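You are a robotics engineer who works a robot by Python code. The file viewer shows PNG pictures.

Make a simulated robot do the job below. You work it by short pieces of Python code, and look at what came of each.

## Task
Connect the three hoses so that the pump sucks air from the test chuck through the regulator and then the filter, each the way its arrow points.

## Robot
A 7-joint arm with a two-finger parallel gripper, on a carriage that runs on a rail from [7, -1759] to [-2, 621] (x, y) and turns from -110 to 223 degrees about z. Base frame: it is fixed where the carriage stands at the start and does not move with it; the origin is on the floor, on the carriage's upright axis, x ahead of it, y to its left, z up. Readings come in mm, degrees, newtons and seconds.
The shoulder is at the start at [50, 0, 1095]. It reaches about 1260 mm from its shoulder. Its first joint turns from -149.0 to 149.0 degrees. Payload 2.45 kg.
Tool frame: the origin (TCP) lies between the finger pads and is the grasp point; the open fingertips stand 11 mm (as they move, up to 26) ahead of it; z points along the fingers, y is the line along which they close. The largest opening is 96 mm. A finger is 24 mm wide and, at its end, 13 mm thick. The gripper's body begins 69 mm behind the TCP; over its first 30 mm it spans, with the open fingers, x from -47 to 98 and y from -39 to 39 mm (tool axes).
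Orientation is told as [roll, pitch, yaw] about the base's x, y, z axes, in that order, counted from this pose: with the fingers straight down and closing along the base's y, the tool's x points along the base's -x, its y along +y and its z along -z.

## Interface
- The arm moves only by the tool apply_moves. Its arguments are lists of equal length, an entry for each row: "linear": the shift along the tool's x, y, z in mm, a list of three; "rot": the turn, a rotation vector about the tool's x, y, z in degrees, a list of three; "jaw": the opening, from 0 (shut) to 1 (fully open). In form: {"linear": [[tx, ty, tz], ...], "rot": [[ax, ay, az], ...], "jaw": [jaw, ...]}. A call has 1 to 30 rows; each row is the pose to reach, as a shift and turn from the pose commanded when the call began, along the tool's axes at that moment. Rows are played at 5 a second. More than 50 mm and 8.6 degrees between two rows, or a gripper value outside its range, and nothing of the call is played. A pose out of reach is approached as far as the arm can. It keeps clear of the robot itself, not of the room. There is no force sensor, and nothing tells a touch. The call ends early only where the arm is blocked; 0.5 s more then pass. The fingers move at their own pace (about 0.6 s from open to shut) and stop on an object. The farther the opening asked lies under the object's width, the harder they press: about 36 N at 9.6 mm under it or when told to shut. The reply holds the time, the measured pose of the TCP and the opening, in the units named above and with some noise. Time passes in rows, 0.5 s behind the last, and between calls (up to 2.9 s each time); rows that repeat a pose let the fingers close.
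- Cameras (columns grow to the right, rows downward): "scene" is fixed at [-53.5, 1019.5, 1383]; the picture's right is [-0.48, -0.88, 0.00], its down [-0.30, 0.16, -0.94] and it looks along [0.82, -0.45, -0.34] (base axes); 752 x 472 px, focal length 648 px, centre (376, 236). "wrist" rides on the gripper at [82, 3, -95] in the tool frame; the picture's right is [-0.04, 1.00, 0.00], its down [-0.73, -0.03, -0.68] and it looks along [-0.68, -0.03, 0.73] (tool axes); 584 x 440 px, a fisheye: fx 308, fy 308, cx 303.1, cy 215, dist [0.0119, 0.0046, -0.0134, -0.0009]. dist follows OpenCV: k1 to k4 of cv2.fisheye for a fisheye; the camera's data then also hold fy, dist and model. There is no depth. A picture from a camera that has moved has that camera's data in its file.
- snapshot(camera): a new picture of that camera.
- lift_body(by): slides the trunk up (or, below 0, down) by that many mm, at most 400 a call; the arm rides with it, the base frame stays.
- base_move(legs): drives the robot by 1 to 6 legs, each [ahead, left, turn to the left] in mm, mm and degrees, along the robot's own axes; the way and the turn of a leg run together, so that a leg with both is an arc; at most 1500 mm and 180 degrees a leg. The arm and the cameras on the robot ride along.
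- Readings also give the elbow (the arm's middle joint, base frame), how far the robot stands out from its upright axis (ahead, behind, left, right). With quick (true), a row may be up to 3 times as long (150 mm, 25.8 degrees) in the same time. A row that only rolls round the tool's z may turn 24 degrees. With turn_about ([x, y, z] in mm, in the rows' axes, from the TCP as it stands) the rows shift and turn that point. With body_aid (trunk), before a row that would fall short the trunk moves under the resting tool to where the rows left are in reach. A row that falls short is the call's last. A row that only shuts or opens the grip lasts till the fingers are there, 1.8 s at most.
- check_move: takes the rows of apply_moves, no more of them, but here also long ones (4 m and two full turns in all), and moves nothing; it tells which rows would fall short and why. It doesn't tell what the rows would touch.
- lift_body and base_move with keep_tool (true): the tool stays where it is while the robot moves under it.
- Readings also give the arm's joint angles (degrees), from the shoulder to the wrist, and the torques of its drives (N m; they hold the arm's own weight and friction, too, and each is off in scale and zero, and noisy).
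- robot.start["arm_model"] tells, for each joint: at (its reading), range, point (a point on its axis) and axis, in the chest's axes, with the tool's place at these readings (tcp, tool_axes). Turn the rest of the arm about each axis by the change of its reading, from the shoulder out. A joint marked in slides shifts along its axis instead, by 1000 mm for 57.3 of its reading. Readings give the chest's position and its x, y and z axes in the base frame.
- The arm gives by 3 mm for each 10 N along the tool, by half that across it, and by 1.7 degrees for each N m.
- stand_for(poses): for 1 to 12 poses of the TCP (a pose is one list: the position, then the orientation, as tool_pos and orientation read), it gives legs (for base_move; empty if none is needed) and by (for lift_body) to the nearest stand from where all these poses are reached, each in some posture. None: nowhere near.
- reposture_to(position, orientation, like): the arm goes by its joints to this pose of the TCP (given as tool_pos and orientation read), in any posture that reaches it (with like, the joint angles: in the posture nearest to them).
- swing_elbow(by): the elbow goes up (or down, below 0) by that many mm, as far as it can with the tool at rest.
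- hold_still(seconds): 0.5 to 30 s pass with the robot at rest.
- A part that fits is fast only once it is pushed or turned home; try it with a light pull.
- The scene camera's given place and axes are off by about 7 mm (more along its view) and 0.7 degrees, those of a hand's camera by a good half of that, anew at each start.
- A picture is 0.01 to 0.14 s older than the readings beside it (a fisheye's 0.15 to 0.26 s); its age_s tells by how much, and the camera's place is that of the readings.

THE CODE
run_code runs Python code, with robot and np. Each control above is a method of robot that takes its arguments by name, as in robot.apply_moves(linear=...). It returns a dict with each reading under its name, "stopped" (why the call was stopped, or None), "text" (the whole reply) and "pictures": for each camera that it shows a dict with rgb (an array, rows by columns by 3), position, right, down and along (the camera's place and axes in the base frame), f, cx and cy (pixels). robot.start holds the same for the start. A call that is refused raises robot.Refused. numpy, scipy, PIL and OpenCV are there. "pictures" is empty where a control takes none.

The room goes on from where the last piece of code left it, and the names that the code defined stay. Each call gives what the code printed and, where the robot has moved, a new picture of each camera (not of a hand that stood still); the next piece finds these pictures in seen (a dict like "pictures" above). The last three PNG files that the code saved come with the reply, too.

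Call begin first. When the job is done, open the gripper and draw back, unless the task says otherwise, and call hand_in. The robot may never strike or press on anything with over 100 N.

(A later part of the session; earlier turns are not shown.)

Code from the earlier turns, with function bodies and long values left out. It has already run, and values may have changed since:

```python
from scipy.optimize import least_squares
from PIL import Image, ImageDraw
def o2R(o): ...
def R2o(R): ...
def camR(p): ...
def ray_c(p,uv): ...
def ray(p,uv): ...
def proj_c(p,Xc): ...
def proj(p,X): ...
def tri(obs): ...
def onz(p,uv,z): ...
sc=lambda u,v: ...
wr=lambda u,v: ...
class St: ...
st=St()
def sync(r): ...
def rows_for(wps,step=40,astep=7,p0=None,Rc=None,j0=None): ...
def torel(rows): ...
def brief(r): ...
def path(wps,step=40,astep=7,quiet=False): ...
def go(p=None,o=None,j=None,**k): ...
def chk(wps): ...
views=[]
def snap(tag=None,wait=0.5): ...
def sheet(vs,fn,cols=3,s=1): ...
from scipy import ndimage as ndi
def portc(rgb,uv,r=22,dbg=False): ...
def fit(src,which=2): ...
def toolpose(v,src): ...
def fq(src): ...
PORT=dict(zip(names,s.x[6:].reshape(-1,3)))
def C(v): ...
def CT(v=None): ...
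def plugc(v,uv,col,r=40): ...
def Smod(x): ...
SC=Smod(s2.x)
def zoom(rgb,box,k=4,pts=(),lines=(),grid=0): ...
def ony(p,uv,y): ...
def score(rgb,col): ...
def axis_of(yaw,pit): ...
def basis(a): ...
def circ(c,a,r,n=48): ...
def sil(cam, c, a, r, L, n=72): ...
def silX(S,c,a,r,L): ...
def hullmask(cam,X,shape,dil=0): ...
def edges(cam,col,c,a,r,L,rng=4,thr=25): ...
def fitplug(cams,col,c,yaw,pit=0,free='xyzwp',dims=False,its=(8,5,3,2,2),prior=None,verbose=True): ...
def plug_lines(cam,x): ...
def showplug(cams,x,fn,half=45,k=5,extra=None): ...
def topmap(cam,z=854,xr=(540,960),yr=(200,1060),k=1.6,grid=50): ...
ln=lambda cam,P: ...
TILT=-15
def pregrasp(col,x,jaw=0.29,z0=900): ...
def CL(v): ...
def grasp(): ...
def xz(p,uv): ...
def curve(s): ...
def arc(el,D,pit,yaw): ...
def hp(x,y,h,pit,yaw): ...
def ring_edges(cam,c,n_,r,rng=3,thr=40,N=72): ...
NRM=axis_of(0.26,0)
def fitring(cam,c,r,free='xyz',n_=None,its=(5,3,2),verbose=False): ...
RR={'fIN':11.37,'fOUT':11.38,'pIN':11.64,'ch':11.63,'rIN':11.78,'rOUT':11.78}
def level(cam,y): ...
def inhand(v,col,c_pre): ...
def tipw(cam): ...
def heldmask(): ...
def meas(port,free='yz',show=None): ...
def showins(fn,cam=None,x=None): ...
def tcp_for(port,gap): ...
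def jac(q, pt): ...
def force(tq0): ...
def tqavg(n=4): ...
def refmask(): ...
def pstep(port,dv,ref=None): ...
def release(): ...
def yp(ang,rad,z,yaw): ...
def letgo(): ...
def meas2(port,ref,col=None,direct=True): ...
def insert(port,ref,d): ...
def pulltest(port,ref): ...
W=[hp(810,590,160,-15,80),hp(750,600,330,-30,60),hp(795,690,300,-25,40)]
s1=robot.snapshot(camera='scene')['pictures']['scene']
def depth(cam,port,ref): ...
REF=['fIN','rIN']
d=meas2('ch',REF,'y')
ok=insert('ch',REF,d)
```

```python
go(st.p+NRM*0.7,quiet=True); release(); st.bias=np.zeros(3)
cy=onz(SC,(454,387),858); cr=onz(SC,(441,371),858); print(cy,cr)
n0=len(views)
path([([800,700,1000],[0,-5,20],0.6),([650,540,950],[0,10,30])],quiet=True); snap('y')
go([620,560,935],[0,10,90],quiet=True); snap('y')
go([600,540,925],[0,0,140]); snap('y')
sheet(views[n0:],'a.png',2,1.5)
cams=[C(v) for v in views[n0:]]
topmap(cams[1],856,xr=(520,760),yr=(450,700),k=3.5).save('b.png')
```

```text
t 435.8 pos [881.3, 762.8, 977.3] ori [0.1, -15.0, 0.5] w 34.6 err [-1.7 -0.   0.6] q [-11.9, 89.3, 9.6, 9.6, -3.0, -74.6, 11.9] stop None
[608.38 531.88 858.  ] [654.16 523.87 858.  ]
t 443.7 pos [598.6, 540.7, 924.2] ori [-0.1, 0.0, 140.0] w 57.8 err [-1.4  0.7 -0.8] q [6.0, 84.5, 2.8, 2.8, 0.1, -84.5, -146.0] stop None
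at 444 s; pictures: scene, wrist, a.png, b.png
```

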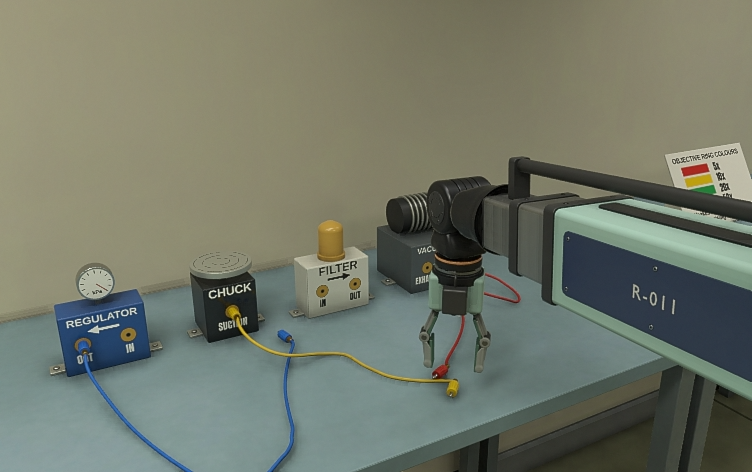

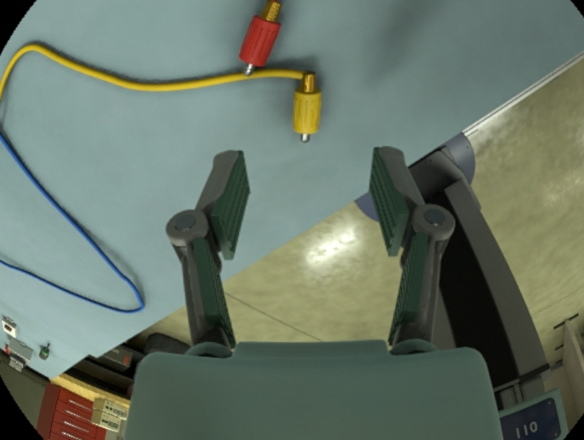

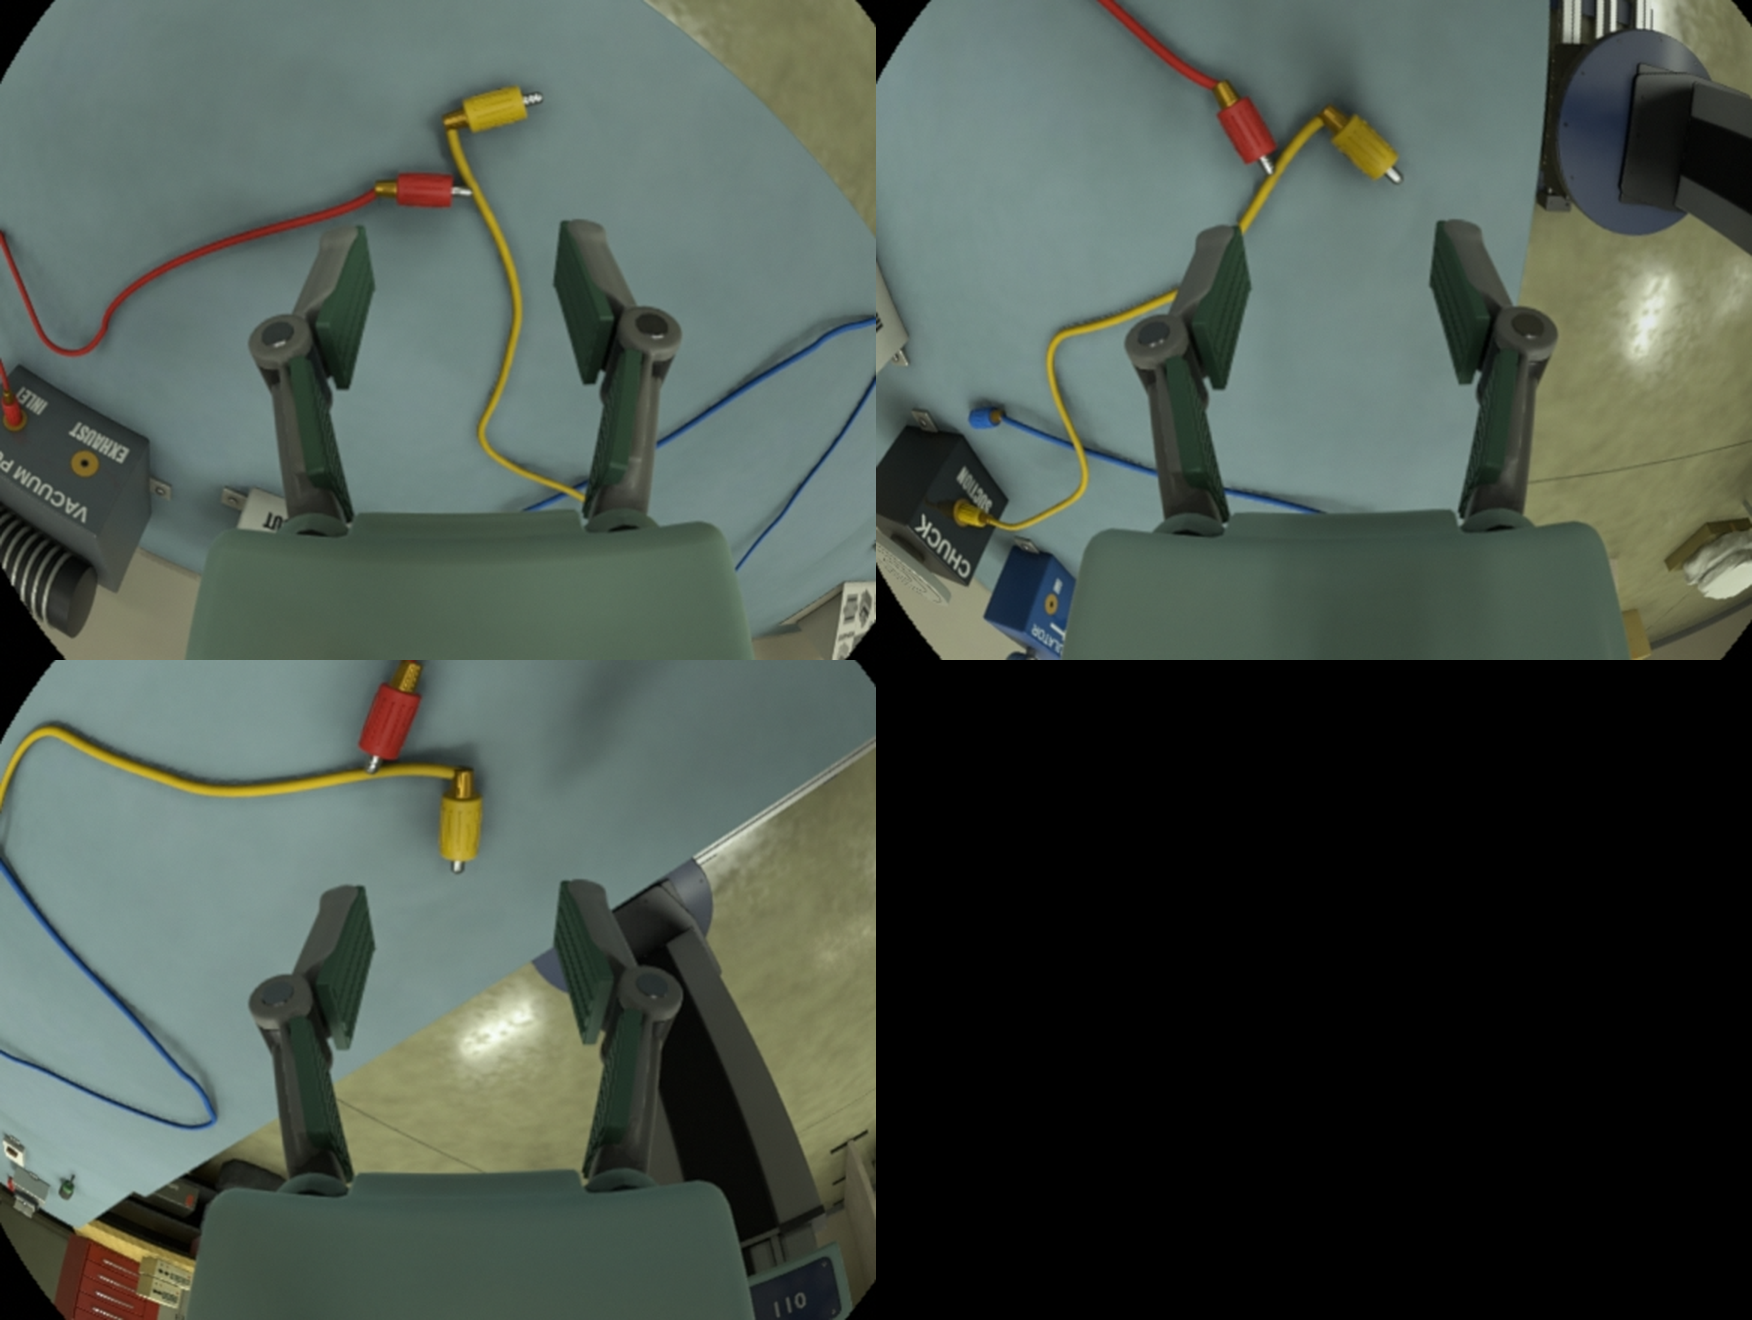

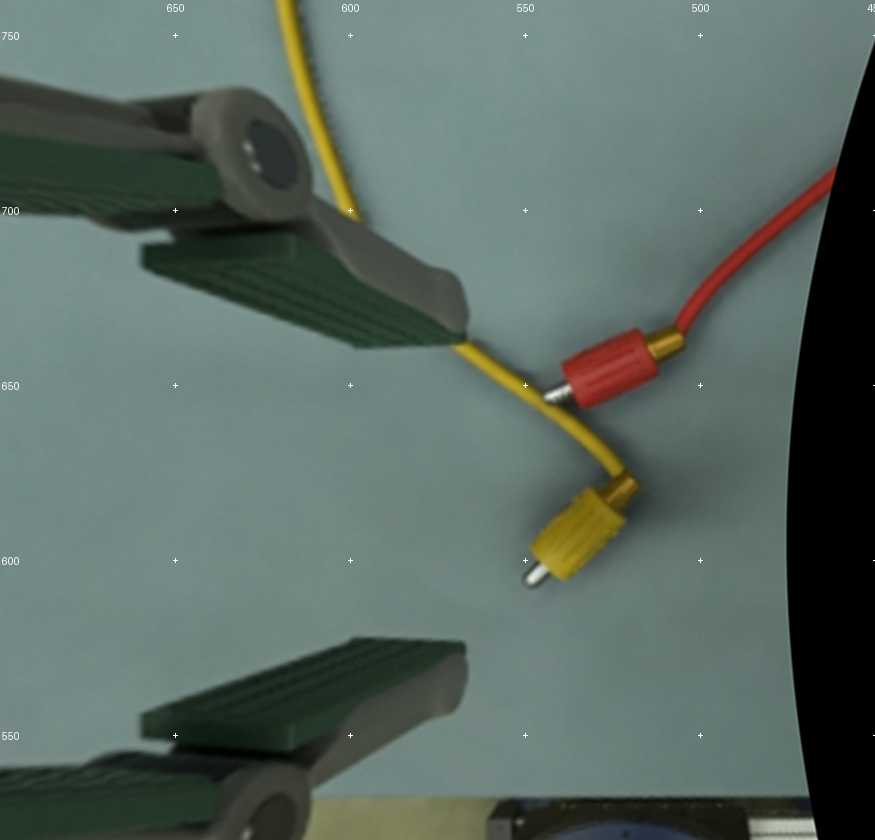

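```python
y2=fitplug(cams,'y',[608,535,857.3],137,0,free='xyzw'); r2=fitplug(cams,'r',[655,525,857.3],115,0,free='xyzw')
FW=9.3
cam,y=pregrasp('y',y2,jaw=0.27); c_pre=level(cam,y); print(c_pre); showplug([cam],y,'a.png',70,6)
```

```text
y [607.93 534.04 858.76 135.14   0.     7.4   22.8 ] n [46, 48, 54] rms 0.48
r [654.02 525.08 858.93 114.65   0.     7.4   22.8 ] n [48, 48, 48] rms 0.42
y [607.85 534.48 857.3  135.12   0.     7.4   22.8 ] n [54] rms 0.48
 corr [-0.96 -0.37] yaw -0.07706285185031447
y [606.58 534.91 857.3  135.16   0.     7.4   22.8 ] n [54] rms 0.62
 corr [0.   0.73] yaw -0.04061650969231323
y [606.81 534.6  857.3  134.97   0.     7.4   22.8 ] n [52] rms 0.50
plug in tool [-3.07  0.19 22.96]
t 449.3 pos [612.9, 528.6, 878.4] ori [-0.2, -15.1, 135.2] w 25.3 err [-0.7  0.8 -0.8] q [10.3, 80.1, 4.7, 4.7, 8.6, -92.6, -146.0] stop None
[1.17, 18.83, -7.32, -5.8, 0.06, -0.1, 0.0]
[  8.91   0.19 -21.38]
at 449 s; pictures: scene, wrist, a.png
```

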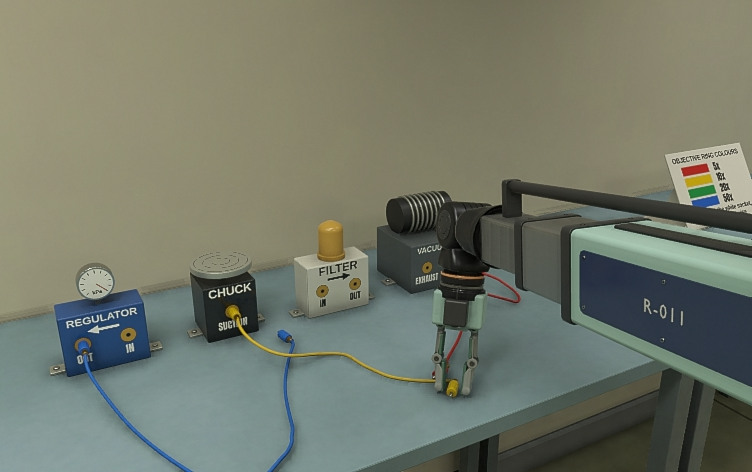

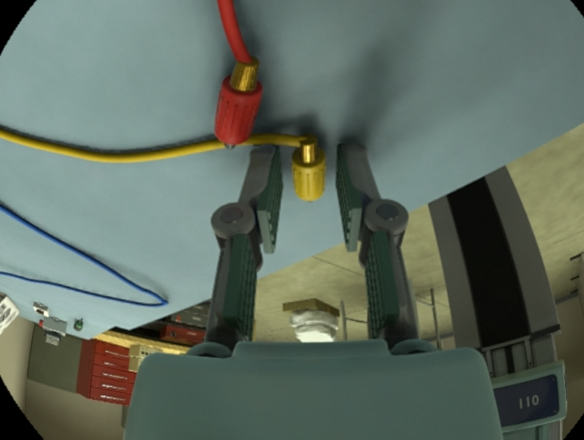

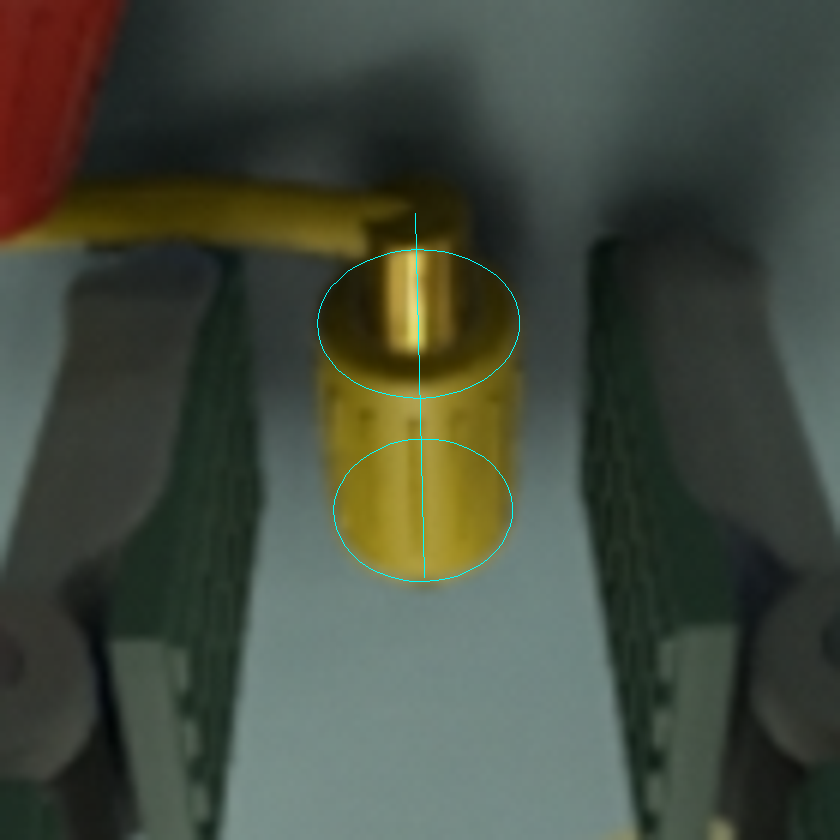

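```python
path([(None,None,0.2),(None,None,0.1),(None,None,0.0),(None,None,0.0),(None,None,0.0)]); va=snap('closed')
a=axis_of(135,0); path([(st.p+a*2+[0,0,2],None),(st.p+a*18+[0,0,4],None),(st.p+a*22+[0,0,30],None)],step=6); vb=snap('lifted')
inhand(va,'y',c_pre); h,h2=inhand(vb,'y',c_pre); showplug([CL(va),CL(vb)],h,'a.png',60,6)
W=[hp(610,660,150,-15,125),hp(640,790,240,-15,100),hp(680,890,235,-15,60)]
chk(W+[hp(770,935,140,-15,15)]); path(W,step=12,astep=5)
```

```text
t 451.1 pos [612.8, 528.6, 878.5] ori [-0.1, -15.1, 135.2] w 14.6 err [-0.8  0.8 -0.7] q [10.3, 80.1, 4.7, 4.7, 8.6, -92.6, -146.0] stop None
t 453.9 pos [597.0, 545.2, 909.4] ori [-0.2, -15.1, 135.2] w 14.6 err [-1.   1.8  0.2] q [9.1, 82.7, 4.0, 4.0, 8.9, -94.9, -144.4] stop None
y [  8.83   0.15 -21.38  -0.36   0.     7.4   22.8 ] n [49] rms 0.39
y [  8.94   0.15 -21.38  -0.38  -0.51   7.4   22.8 ] n [48] rms 0.40
y [  8.84   0.1  -21.38  -0.17   0.     7.4   22.8 ] n [52] rms 0.46
y [  8.95   0.11 -21.38  -0.18  -0.78   7.4   22.8 ] n [52] rms 0.47
every row is in reach
t 463.0 pos [674.2, 882.4, 1106.8] ori [0.0, -15.1, 60.0] w 15.4 err [-0.8  1.  -0.4] q [-21.4, 100.7, 5.5, 5.5, 9.4, -88.8, -37.8] stop None
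at 463 s; pictures: scene, wrist, a.png
```

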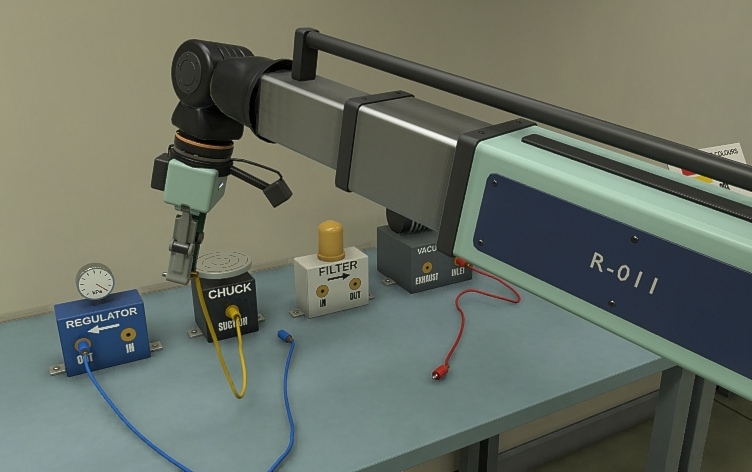

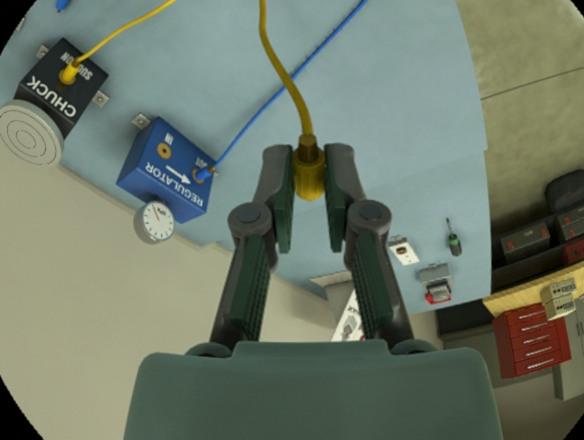

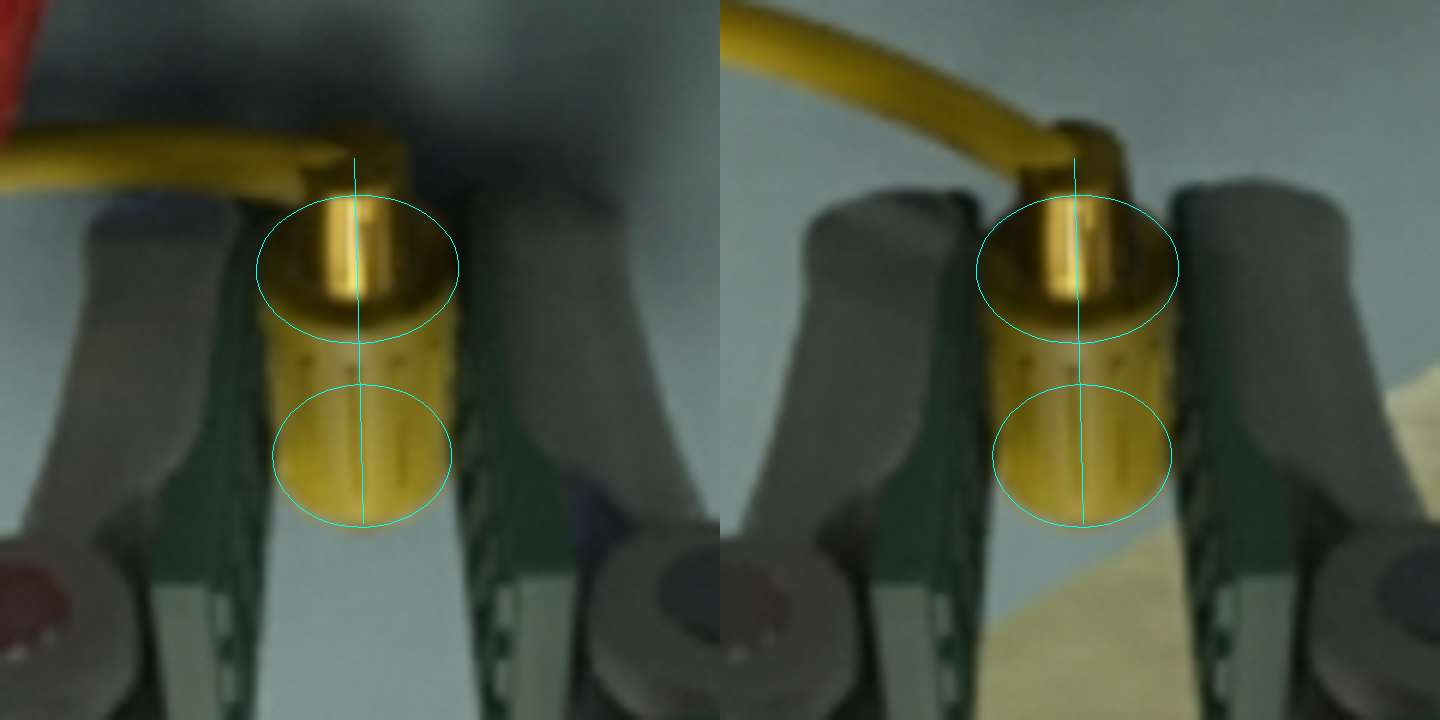

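```python
st.H=np.array([8.9,0.12,-21.4]); st.hp=0.0
path([hp(770,935,140,-15,20),(tcp_for('rIN',45),[0,TILT,0.3])],step=12,astep=5)
def meas3(port,free,col=None):
    cam=C(snap('ins')); cam['mask']=heldmask()
    x=fitring(cam,PORT[port]+st.off,RR[port],free); d=x[:3]-tipw(cam); st.ring=x; st.cam=cam
    print('direct',d,'n',st.nring,'off',x[:3]-PORT[port],'| cmd',st.p,'ori',cam['to'],'w',cam['w'])
    if col: fitplug([CL(cam)],col,st.H,0,st.hp,free='xyw',its=(3,2))
    return d
st.off=np.zeros(3)
d=meas3('rIN','xyz','y')
def hpass(rgb):
    g=np.log(rgb.astype(np.float32).mean(2)+15); return ndi.gaussian_filter(g,0.9)-ndi.gaussian_filter(g,5)
def setref(cam,port,off,yr):
    ys,zs=np.meshgrid(np.arange(yr[0],yr[1],0.7),np.arange(-44,46,0.7)); side=np.array([-NRM[1],NRM[0],0])
    X=PORT[port]+np.outer(ys.ravel(),side)+np.outer(zs.ravel(),[0,0,1.]); uv=proj(cam,X+off)
    M=ndi.binary_dilation(refmask(),iterations=5)
    for k,cc in (('rOUT','b'),('fOUT','r'),('fIN','b')):
        if k in PLUGGED: M|=hullmask(cam,np.r_[circ(PORT[k]+off,NRM,9),circ(PORT[k]+off-NRM*38,NRM,9)],(440,584),8)
    ok=(uv[:,0]>3)&(uv[:,0]<580)&~M[np.clip(uv[:,1].astype(int),0,439),np.clip(uv[:,0].astype(int),0,583)]
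    I=ndi.map_coordinates(hpass(cam['rgb']),[uv[:,1],uv[:,0]],order=1); ok&=ndi.maximum_filter(np.abs(I).reshape(ys.shape),5).ravel()>0.08
    st.refX,st.refI=X[ok],I[ok]; print('ref points',ok.sum())
def track(cam,o0):
    Hh=hpass(cam['rgb']); M=ndi.binary_dilation(refmask(),iterations=5); uv=proj(cam,st.refX+o0)
    ok=(uv[:,0]>6)&(uv[:,0]<577)&~M[np.clip(uv[:,1].astype(int),0,439),np.clip(uv[:,0].astype(int),0,583)]; X,I0=st.refX[ok],st.refI[ok]
    def res(o):
        uv=proj(cam,X+o); I=ndi.map_coordinates(Hh,[uv[:,1],uv[:,0]],order=1); return I/I.std()-I0/I0.std()
    best=min((least_squares(res,o0+dd,diff_step=None,x_scale=1,loss='soft_l1',f_scale=0.5) for dd in ([0,0,0],[1,0,0],[-1,0,0],[0,1,0],[0,-1,0])),key=lambda s:s.cost)
    st.trk=np.sqrt(np.mean(best.fun**2)); return best.x
PLUGGED={'rOUT','pIN','ch'}
setref(st.cam,'rIN',st.ring[:3]-PORT['rIN'],(-26,92))
depth_ring=depth
def depth(cam,port,ref):
    if ref=='track': return PORT[port]+track(cam,np.array([0,-0.8,0]))-tipw(cam)+st.bias
    return depth_ring(cam,port,ref)
go(st.p+d-NRM*24,step=8,quiet=True); d=meas2('rIN','track'); print(st.trk)
go(st.p+d-NRM*12,step=5,quiet=True); d=meas2('rIN','track','y'); print(st.trk); showins('a.png')
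```

```text
t 468.1 pos [849.0, 932.5, 919.9] ori [-0.2, -14.8, 0.6] w 14.9 err [-2.   0.7 -1.2] q [-24.1, 85.4, 10.3, 10.3, -6.4, -71.9, 25.0] stop None
direct [46.57 -1.59  1.35] n 58 off [ 0.25 -0.95  0.68] | cmd [850.98 931.82 921.14] ori [ -0.2 -14.9   0.6] w 14.9
y [  8.66   0.14 -21.4   -0.15   0.     7.4   22.8 ] n [54] rms 0.49
ref points 1756
direct [23.53 -0.48 -0.61] n 50 | by ref [23.53 -0.28 -0.6 ] | cmd [873.55 930.12 922.49] ori [ -0.2 -14.9   0.6]
0.21580395
direct [12.49  0.66 -0.41] n 24 | by ref [12.49  0.89 -0.43] | cmd [885.08 929.59 921.88] ori [ -0.2 -14.9   0.6]
y [  8.38   0.18 -21.4    0.19   0.     7.4   22.8 ] n [41] rms 0.51
0.25842163
at 472 s; pictures: scene, wrist, a.png
```

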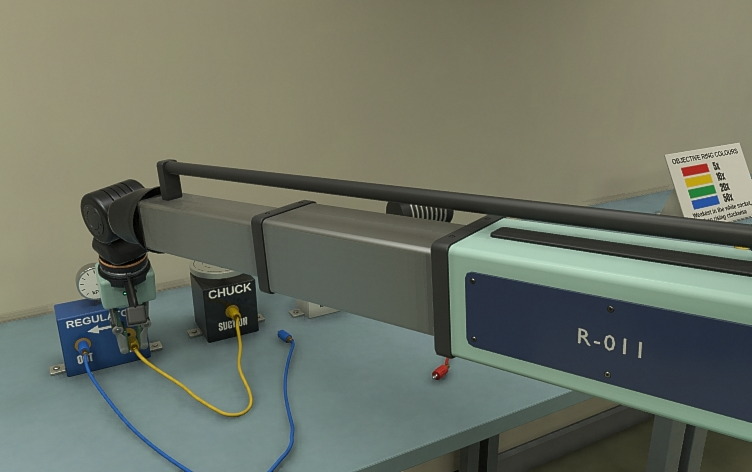

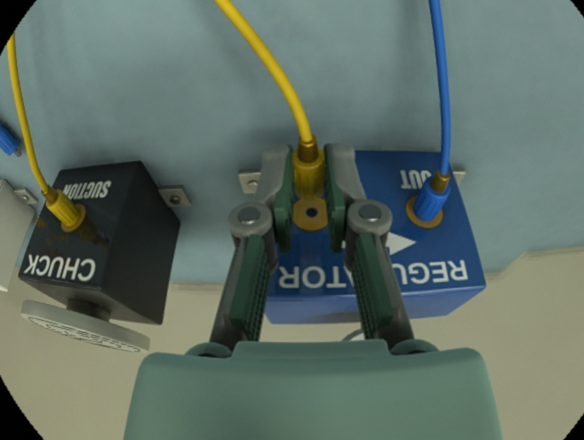

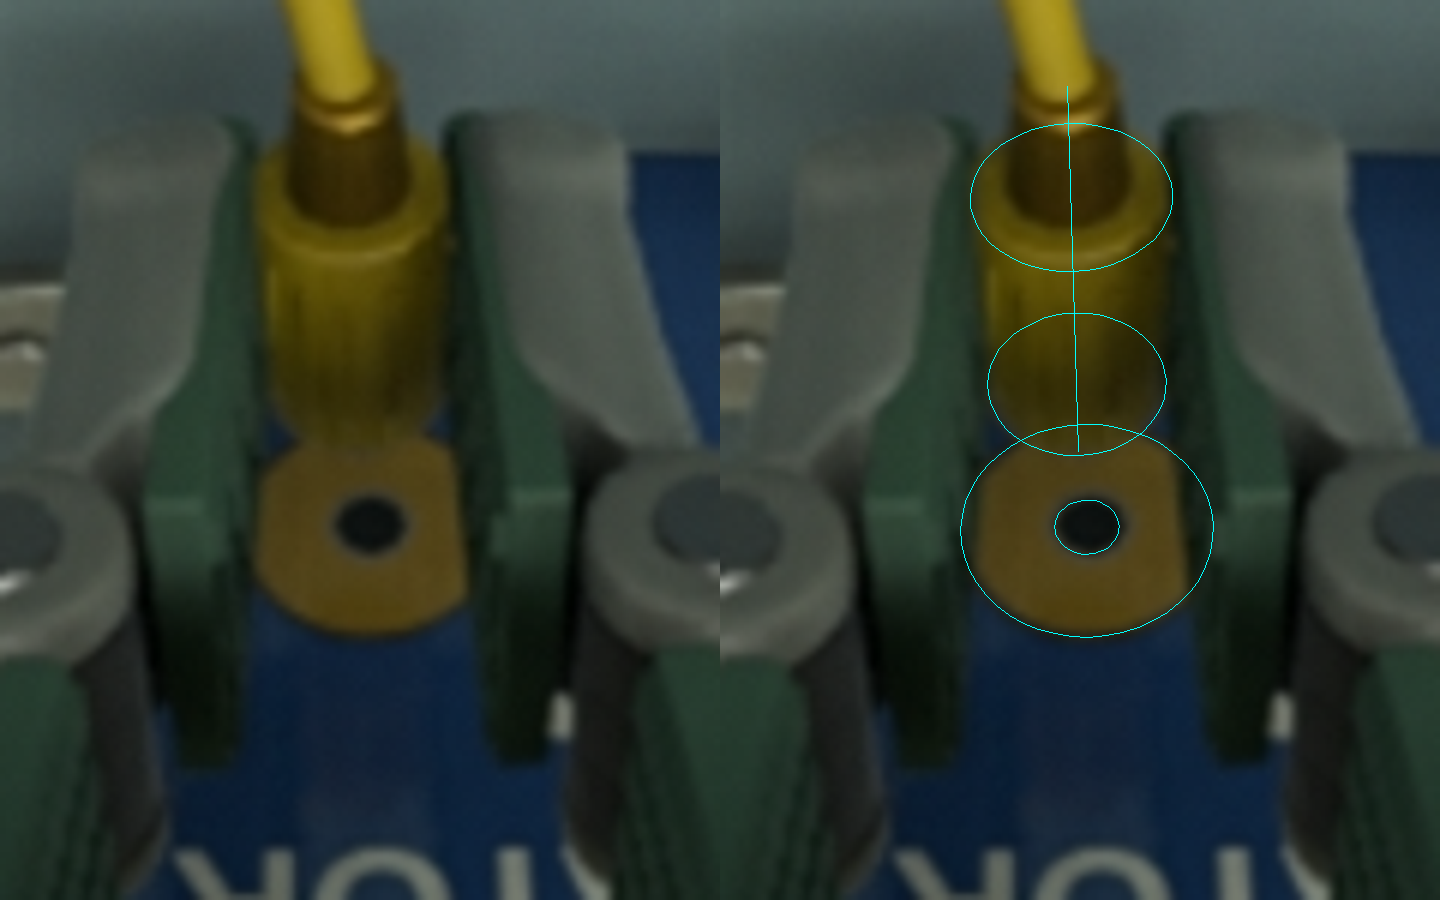

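```python
st.bias=np.array([0,-0.1,0])
ok=insert('rIN','track',d)
if ok: print('depth under pull',pulltest('rIN','track'))
zoom(st.cam['rgb'],(250,125,370,275),6).save('a.png')
```

```text
direct None n 24 | by ref [ 3.5   0.42 -0.4 ] | cmd [894.08 930.24 921.27] ori [ -0.2 -14.9   0.6]
cmd [897.08 930.58 920.7 ] read-cmd [-1.08  1.22 -0.3 ] port-tip [ 0.48 -0.51  0.8 ] F [-0.03  0.13 -0.38] w 14.9 pit -14.9
cmd [898.58 930.59 920.7 ] read-cmd [-1.78  1.31  0.1 ] port-tip [-0.71 -0.82  0.7 ] F [ 0.03 -0.16 -0.49] w 14.9 pit -14.9
cmd [900.08 930.6  920.7 ] read-cmd [-1.18  0.2  -0.1 ] port-tip [-1.9  -0.01  0.39] F [ 1.64  1.05 -0.05] w 14.9 pit -14.8
cmd [901.58 930.6  920.7 ] read-cmd [-2.88  1.6   0.2 ] port-tip [-2.67 -0.04  0.32] F [2.82 1.24 0.57] w 14.9 pit -14.7
cmd [903.08 930.61 920.7 ] read-cmd [-3.88  0.59 -0.4 ] port-tip [-3.51 -0.07  0.46] F [ 3.62  0.91 -1.11] w 14.9 pit -14.8
cmd [904.58 930.62 920.7 ] read-cmd [-4.08 -0.82 -0.  ] port-tip [-4.43  0.04  0.36] F [5.82 1.31 0.59] w 14.9 pit -14.7
cmd [906.08 930.62 920.7 ] read-cmd [-5.08 -0.72 -0.  ] port-tip [-4.96  0.01  0.42] F [ 7.26  1.42 -1.18] w 14.9 pit -14.7
cmd [907.58 930.63 920.7 ] read-cmd [-5.28  0.77  0.6 ] port-tip [-5.62 -0.01  0.37] F [ 9.77  2.1  -1.02] w 14.9 pit -14.6
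cmd [909.08 930.64 920.7 ] read-cmd [-6.08  0.46  0.2 ] port-tip [-6.2   0.14  0.24] F [11.96  1.52 -1.53] w 14.9 pit -14.4
cmd [910.58 930.64 920.7 ] read-cmd [-4.28  0.66 -0.5 ] port-tip [-8.19  0.04  0.27] F [ 8.73  1.03 -0.65] w 14.9 pit -14.5
cmd [912.08 930.65 920.7 ] read-cmd [-4.98 -0.85  0.8 ] port-tip [-10.2    0.01   0.27] F [ 8.26  1.24 -0.05] w 14.9 pit -14.5
cmd [913.58 930.66 920.7 ] read-cmd [-6.38 -0.76  0.9 ] port-tip [-10.19   0.14   0.14] F [11.16  2.61 -0.42] w 14.9 pit -14.4
cmd [915.08 930.66 920.7 ] read-cmd [-7.78 -0.76  0.9 ] port-tip [-10.27   0.13   0.16] F [13.06  1.89 -0.29] w 14.9 pit -14.3
cmd [916.58 930.67 920.7 ] read-cmd [-9.18 -0.77  1.  ] port-tip [-10.2    0.21   0.17] F [17.79  1.27 -0.09] w 14.9 pit -14.1
seated 10.195071917815199
cmd [911.99 930.65 920.7 ] read-cmd [-4.79 -0.75  0.8 ] port-tip [-10.45   0.02   0.24] F [ 9.16  0.85 -1.  ] w 14.9 pit -14.5
cmd [907.9  930.63 920.7 ] read-cmd [-0.9  -0.83  0.6 ] port-tip [-10.47  -0.08   0.25] F [ 0.75  0.37 -1.23] w 14.9 pit -15.1
cmd [906.6  930.63 920.7 ] read-cmd [ 0.2  -0.83  0.4 ] port-tip [-10.46  -0.13   0.24] F [-4.26  0.4  -2.35] w 14.9 pit -15.4
cmd [905.3  930.62 920.7 ] read-cmd [ 1.4  -0.82  0.4 ] port-tip [-10.47  -0.17   0.31] F [-7.24  0.85 -1.5 ] w 14.9 pit -15.7
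cmd [907.9  930.63 920.7 ] read-cmd [-1.1  -0.83  0.5 ] port-tip [-10.45  -0.15   0.29] F [-0.85  0.92 -2.33] w 14.9 pit -15.2
depth under pull 10.47252497134366
at 493 s; pictures: scene, wrist, a.png
```

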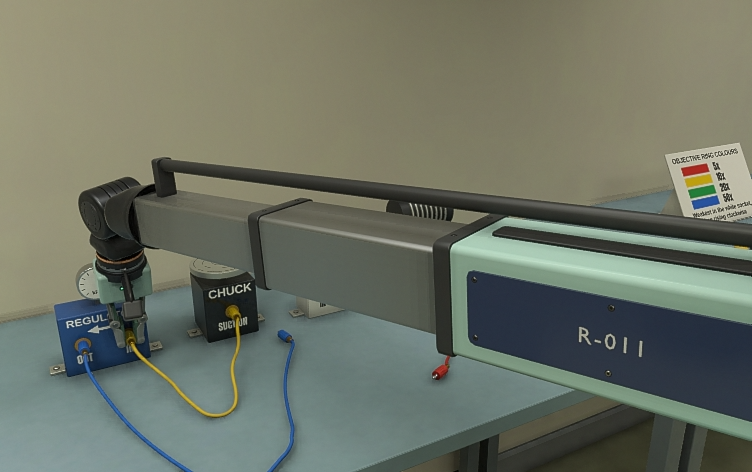

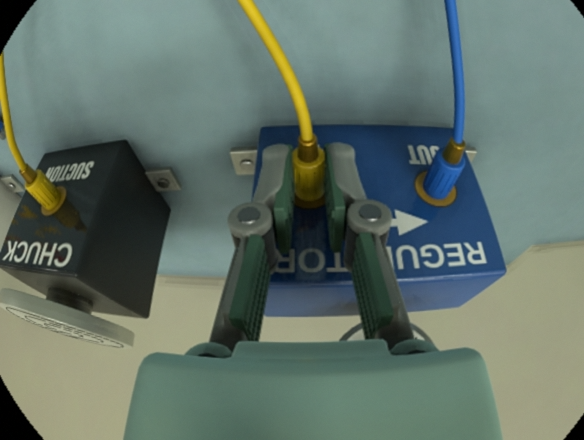

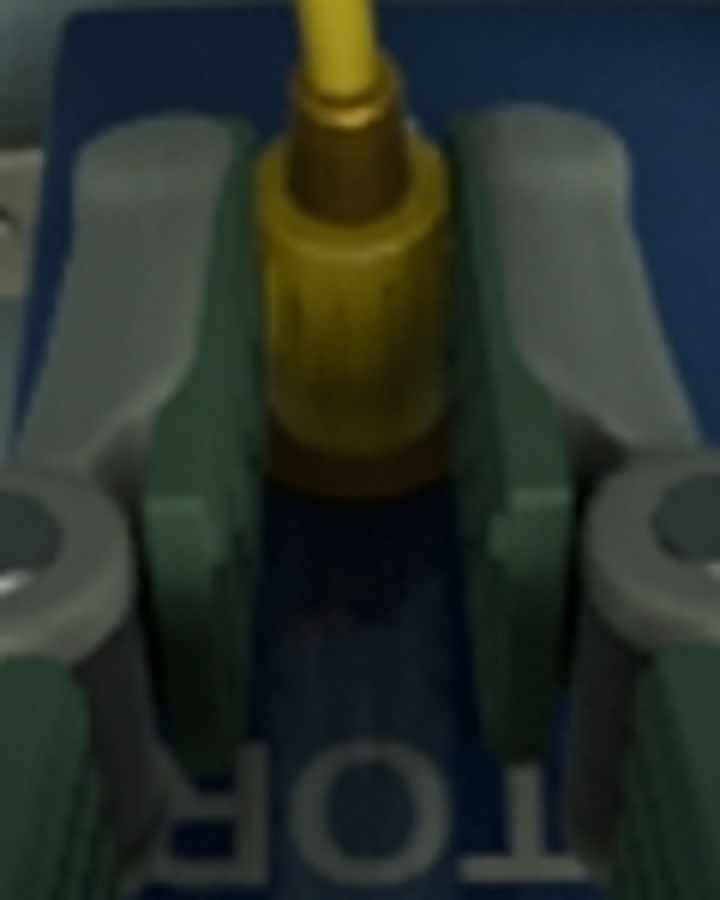

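```python
release(); st.bias=np.zeros(3); PLUGGED.add('rIN')
cb=onz(SC,(283,335),858); print(cb)
n0=len(views)
path([([850,800,1000],[0,-10,0],0.3),([860,690,945],[0,-5,-20])],quiet=True); snap('b')
go([855,680,940],[0,-5,60],quiet=True); snap('b')
go([868,690,915],[0,TILT,25]); snap('b')
cams=[C(v) for v in views[n0:]]
b1=fitplug(cams,'b',cb,25,0,free='xyzw'); showplug(cams,b1,'a.png',70,4)
```

```text
t 497.2 pos [882.5, 930.5, 974.4] ori [0.1, -14.9, 0.3] w 34.7 err [-0.4 -0.1 -1.3] q [-23.1, 89.3, 11.1, 11.1, -5.8, -75.6, 23.6] stop None
[879.71 693.89 858.  ]
t 504.8 pos [866.6, 691.8, 914.4] ori [-0.1, -14.8, 24.9] w 28.7 err [-1.4  1.8 -0.6] q [-5.2, 84.8, 9.0, 9.0, 5.1, -70.8, -20.7] stop None
b [877.87 691.61 857.71  10.41   0.     7.4   22.8 ] n [52, 53, 53] rms 0.56
at 505 s; pictures: scene, wrist, a.png
```

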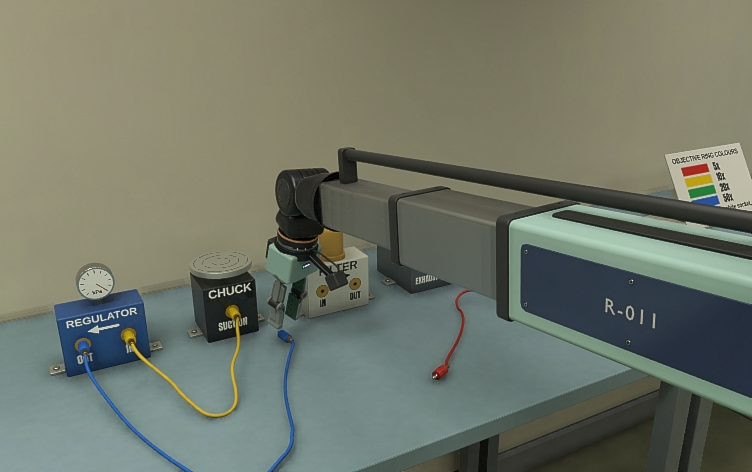

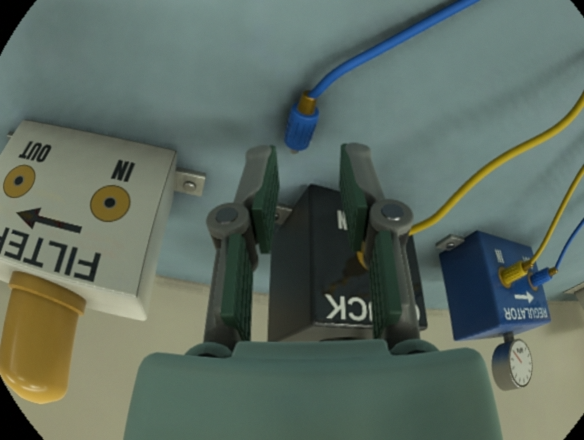

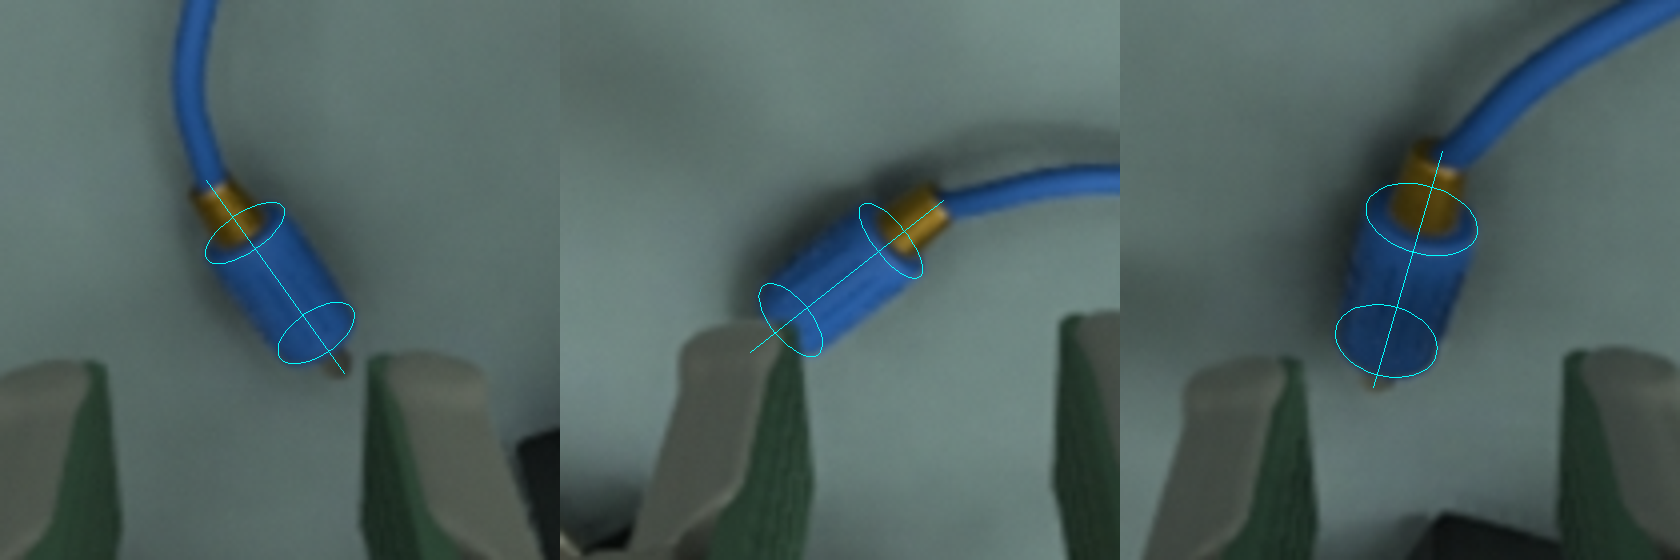

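```python
vs=C([v for v in views if v['tag']=='lifted' and abs(v['tp'][0]-843)<3][0])
for uv in [(66,335),(55,405),(76,298),(30,432)]: print('bowl edge',ony(vs,uv,565))
FW=10.3
cam,y=pregrasp('b',b1,jaw=0.3); c_pre=level(cam,y); print(c_pre)
print(fitring(cam,PORT['fIN'],RR['fIN'],'xyz',verbose=True)[:3]-PORT['fIN'])
va,vb=grasp(); h,h2=inhand(vb,'b',c_pre); showplug([CL(va),CL(vb)],h,'a.png',60,6)
```

```text
bowl edge [921.59 565.   967.94]
bowl edge [923.23 565.   993.39]
bowl edge [920.22 565.   954.39]
bowl edge [ 940.43  565.   1010.1 ]
b [877.22 691.48 857.3   10.35   0.     7.4   22.8 ] n [51] rms 0.32
 corr [ 0.54 -0.97] yaw -0.25173411467749673
b [878.83 691.79 857.3   10.24   0.     7.4   22.8 ] n [45] rms 0.36
 corr [1.32 0.29] yaw -0.3613095081441138
b [878.49 692.19 857.3   10.4    0.     7.4   22.8 ] n [36] rms 0.34
plug in tool [-4.01 -0.06 23.72]
t 510.2 pos [868.3, 691.3, 879.1] ori [-0.1, -15.0, 10.6] w 28.7 err [-1.3  2.2 -0.1] q [-6.1, 82.1, 9.1, 9.1, 1.1, -67.3, -4.7] stop None
[0.71, 25.01, -5.81, -5.91, -0.07, 0.5, -0.15]
[ 10.02  -0.06 -21.87]
[927.65 598.36 900.71  11.37] 72 rms 0.08
[-0.31  0.14  1.06]
t 511.8 pos [868.3, 691.4, 879.1] ori [-0.1, -14.9, 10.2] w 15.0 err [-1.3  2.3 -0.1] q [-6.2, 82.1, 9.1, 9.1, 1.0, -67.3, -4.2] stop None
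t 513.6 pos [867.9, 690.8, 903.1] ori [-0.1, -14.8, 10.2] w 15.0 err [-1.7  1.7 -1.1] q [-6.2, 83.9, 9.0, 9.0, 1.0, -69.1, -4.2] stop None
b [ 10.14   0.16 -21.87   0.27   0.     7.4   22.8 ] n [31] rms 0.36
b [ 10.03   0.12 -21.87   0.04   1.02   7.4   22.8 ] n [30] rms 0.33
at 514 s; pictures: scene, wrist, a.png
```

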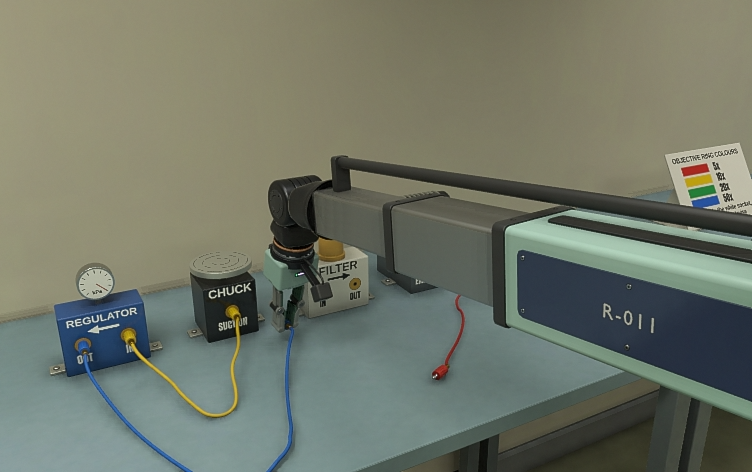

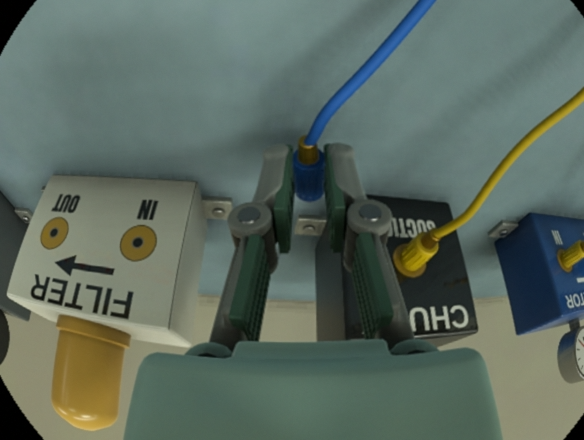

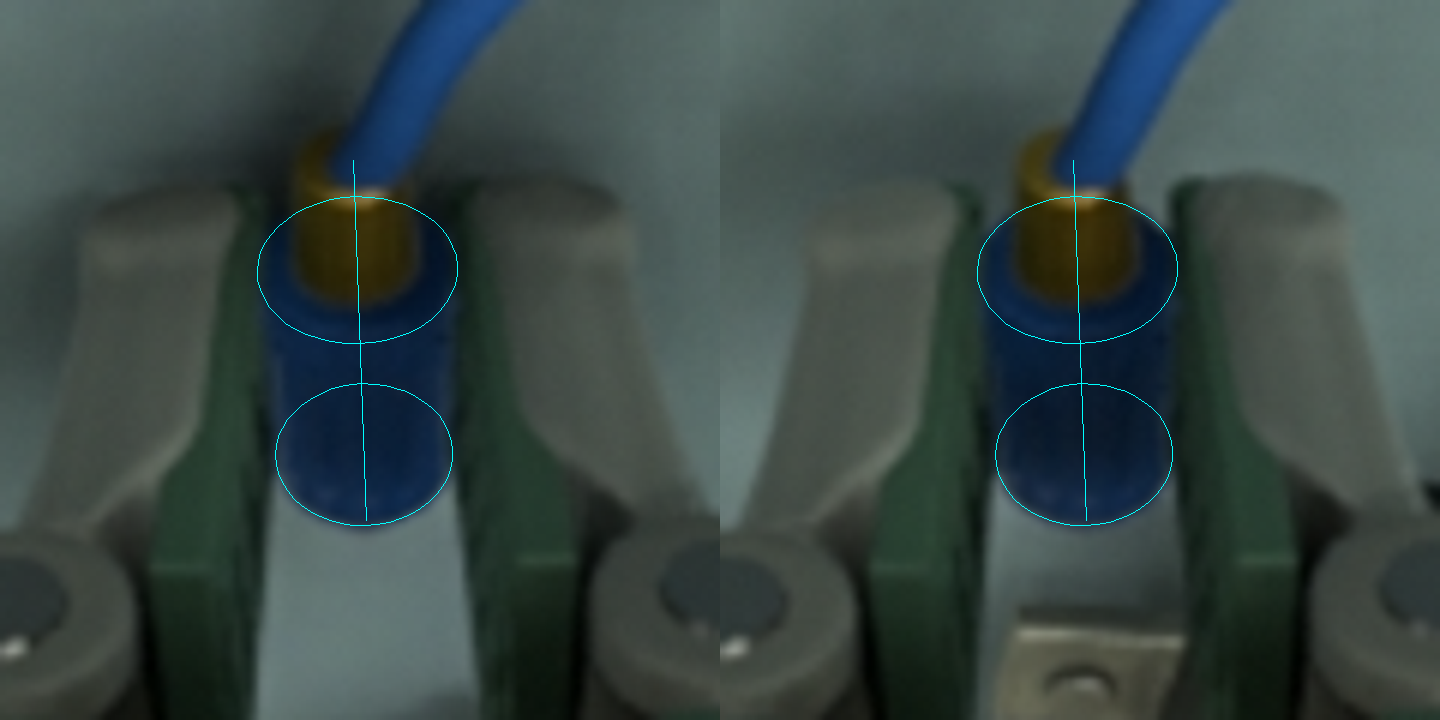

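```python
st.H=np.array([9.6,0.14,-21.5]); st.hp=0.0
path([hp(860,660,50,-15,0),(tcp_for('fIN',40),[0,TILT,0.3])],step=12,astep=5)
d=meas2('fIN','fOUT','b')
go(st.p+d-NRM*24,step=8,quiet=True); d=meas2('fIN','fOUT')
go(st.p+d-NRM*12,step=5,quiet=True); d=meas2('fIN','fOUT','b'); showins('a.png')
```

```text
t 516.5 pos [854.4, 599.2, 919.4] ori [0.1, -15.0, 0.0] w 15.0 err [-2.2  1.3 -1.8] q [0.0, 85.0, 8.4, 8.4, 0.0, -70.1, 0.0] stop None
direct [41.18 -1.16  1.75] n 62 | by ref [41.18 -1.    1.72] | cmd [856.56 597.89 921.15] ori [  0.1 -15.    0. ]
b [  9.64   0.32 -21.5    0.03   0.     7.4   22.8 ] n [30] rms 0.49
direct [23.89 -0.43 -0.22] n 55 | by ref [23.89 -0.13 -0.29] | cmd [873.74 596.62 922.9 ] ori [  0.1 -15.    0. ]
direct [12.99  0.87 -0.23] n 29 | by ref [12.99  1.13 -0.29] | cmd [885.63 596.13 922.69] ori [  0.1 -15.    0. ]
b [ 10.02   0.35 -21.5    0.21   0.     7.4   22.8 ] n [31] rms 0.60
at 520 s; pictures: scene, wrist, a.png
```

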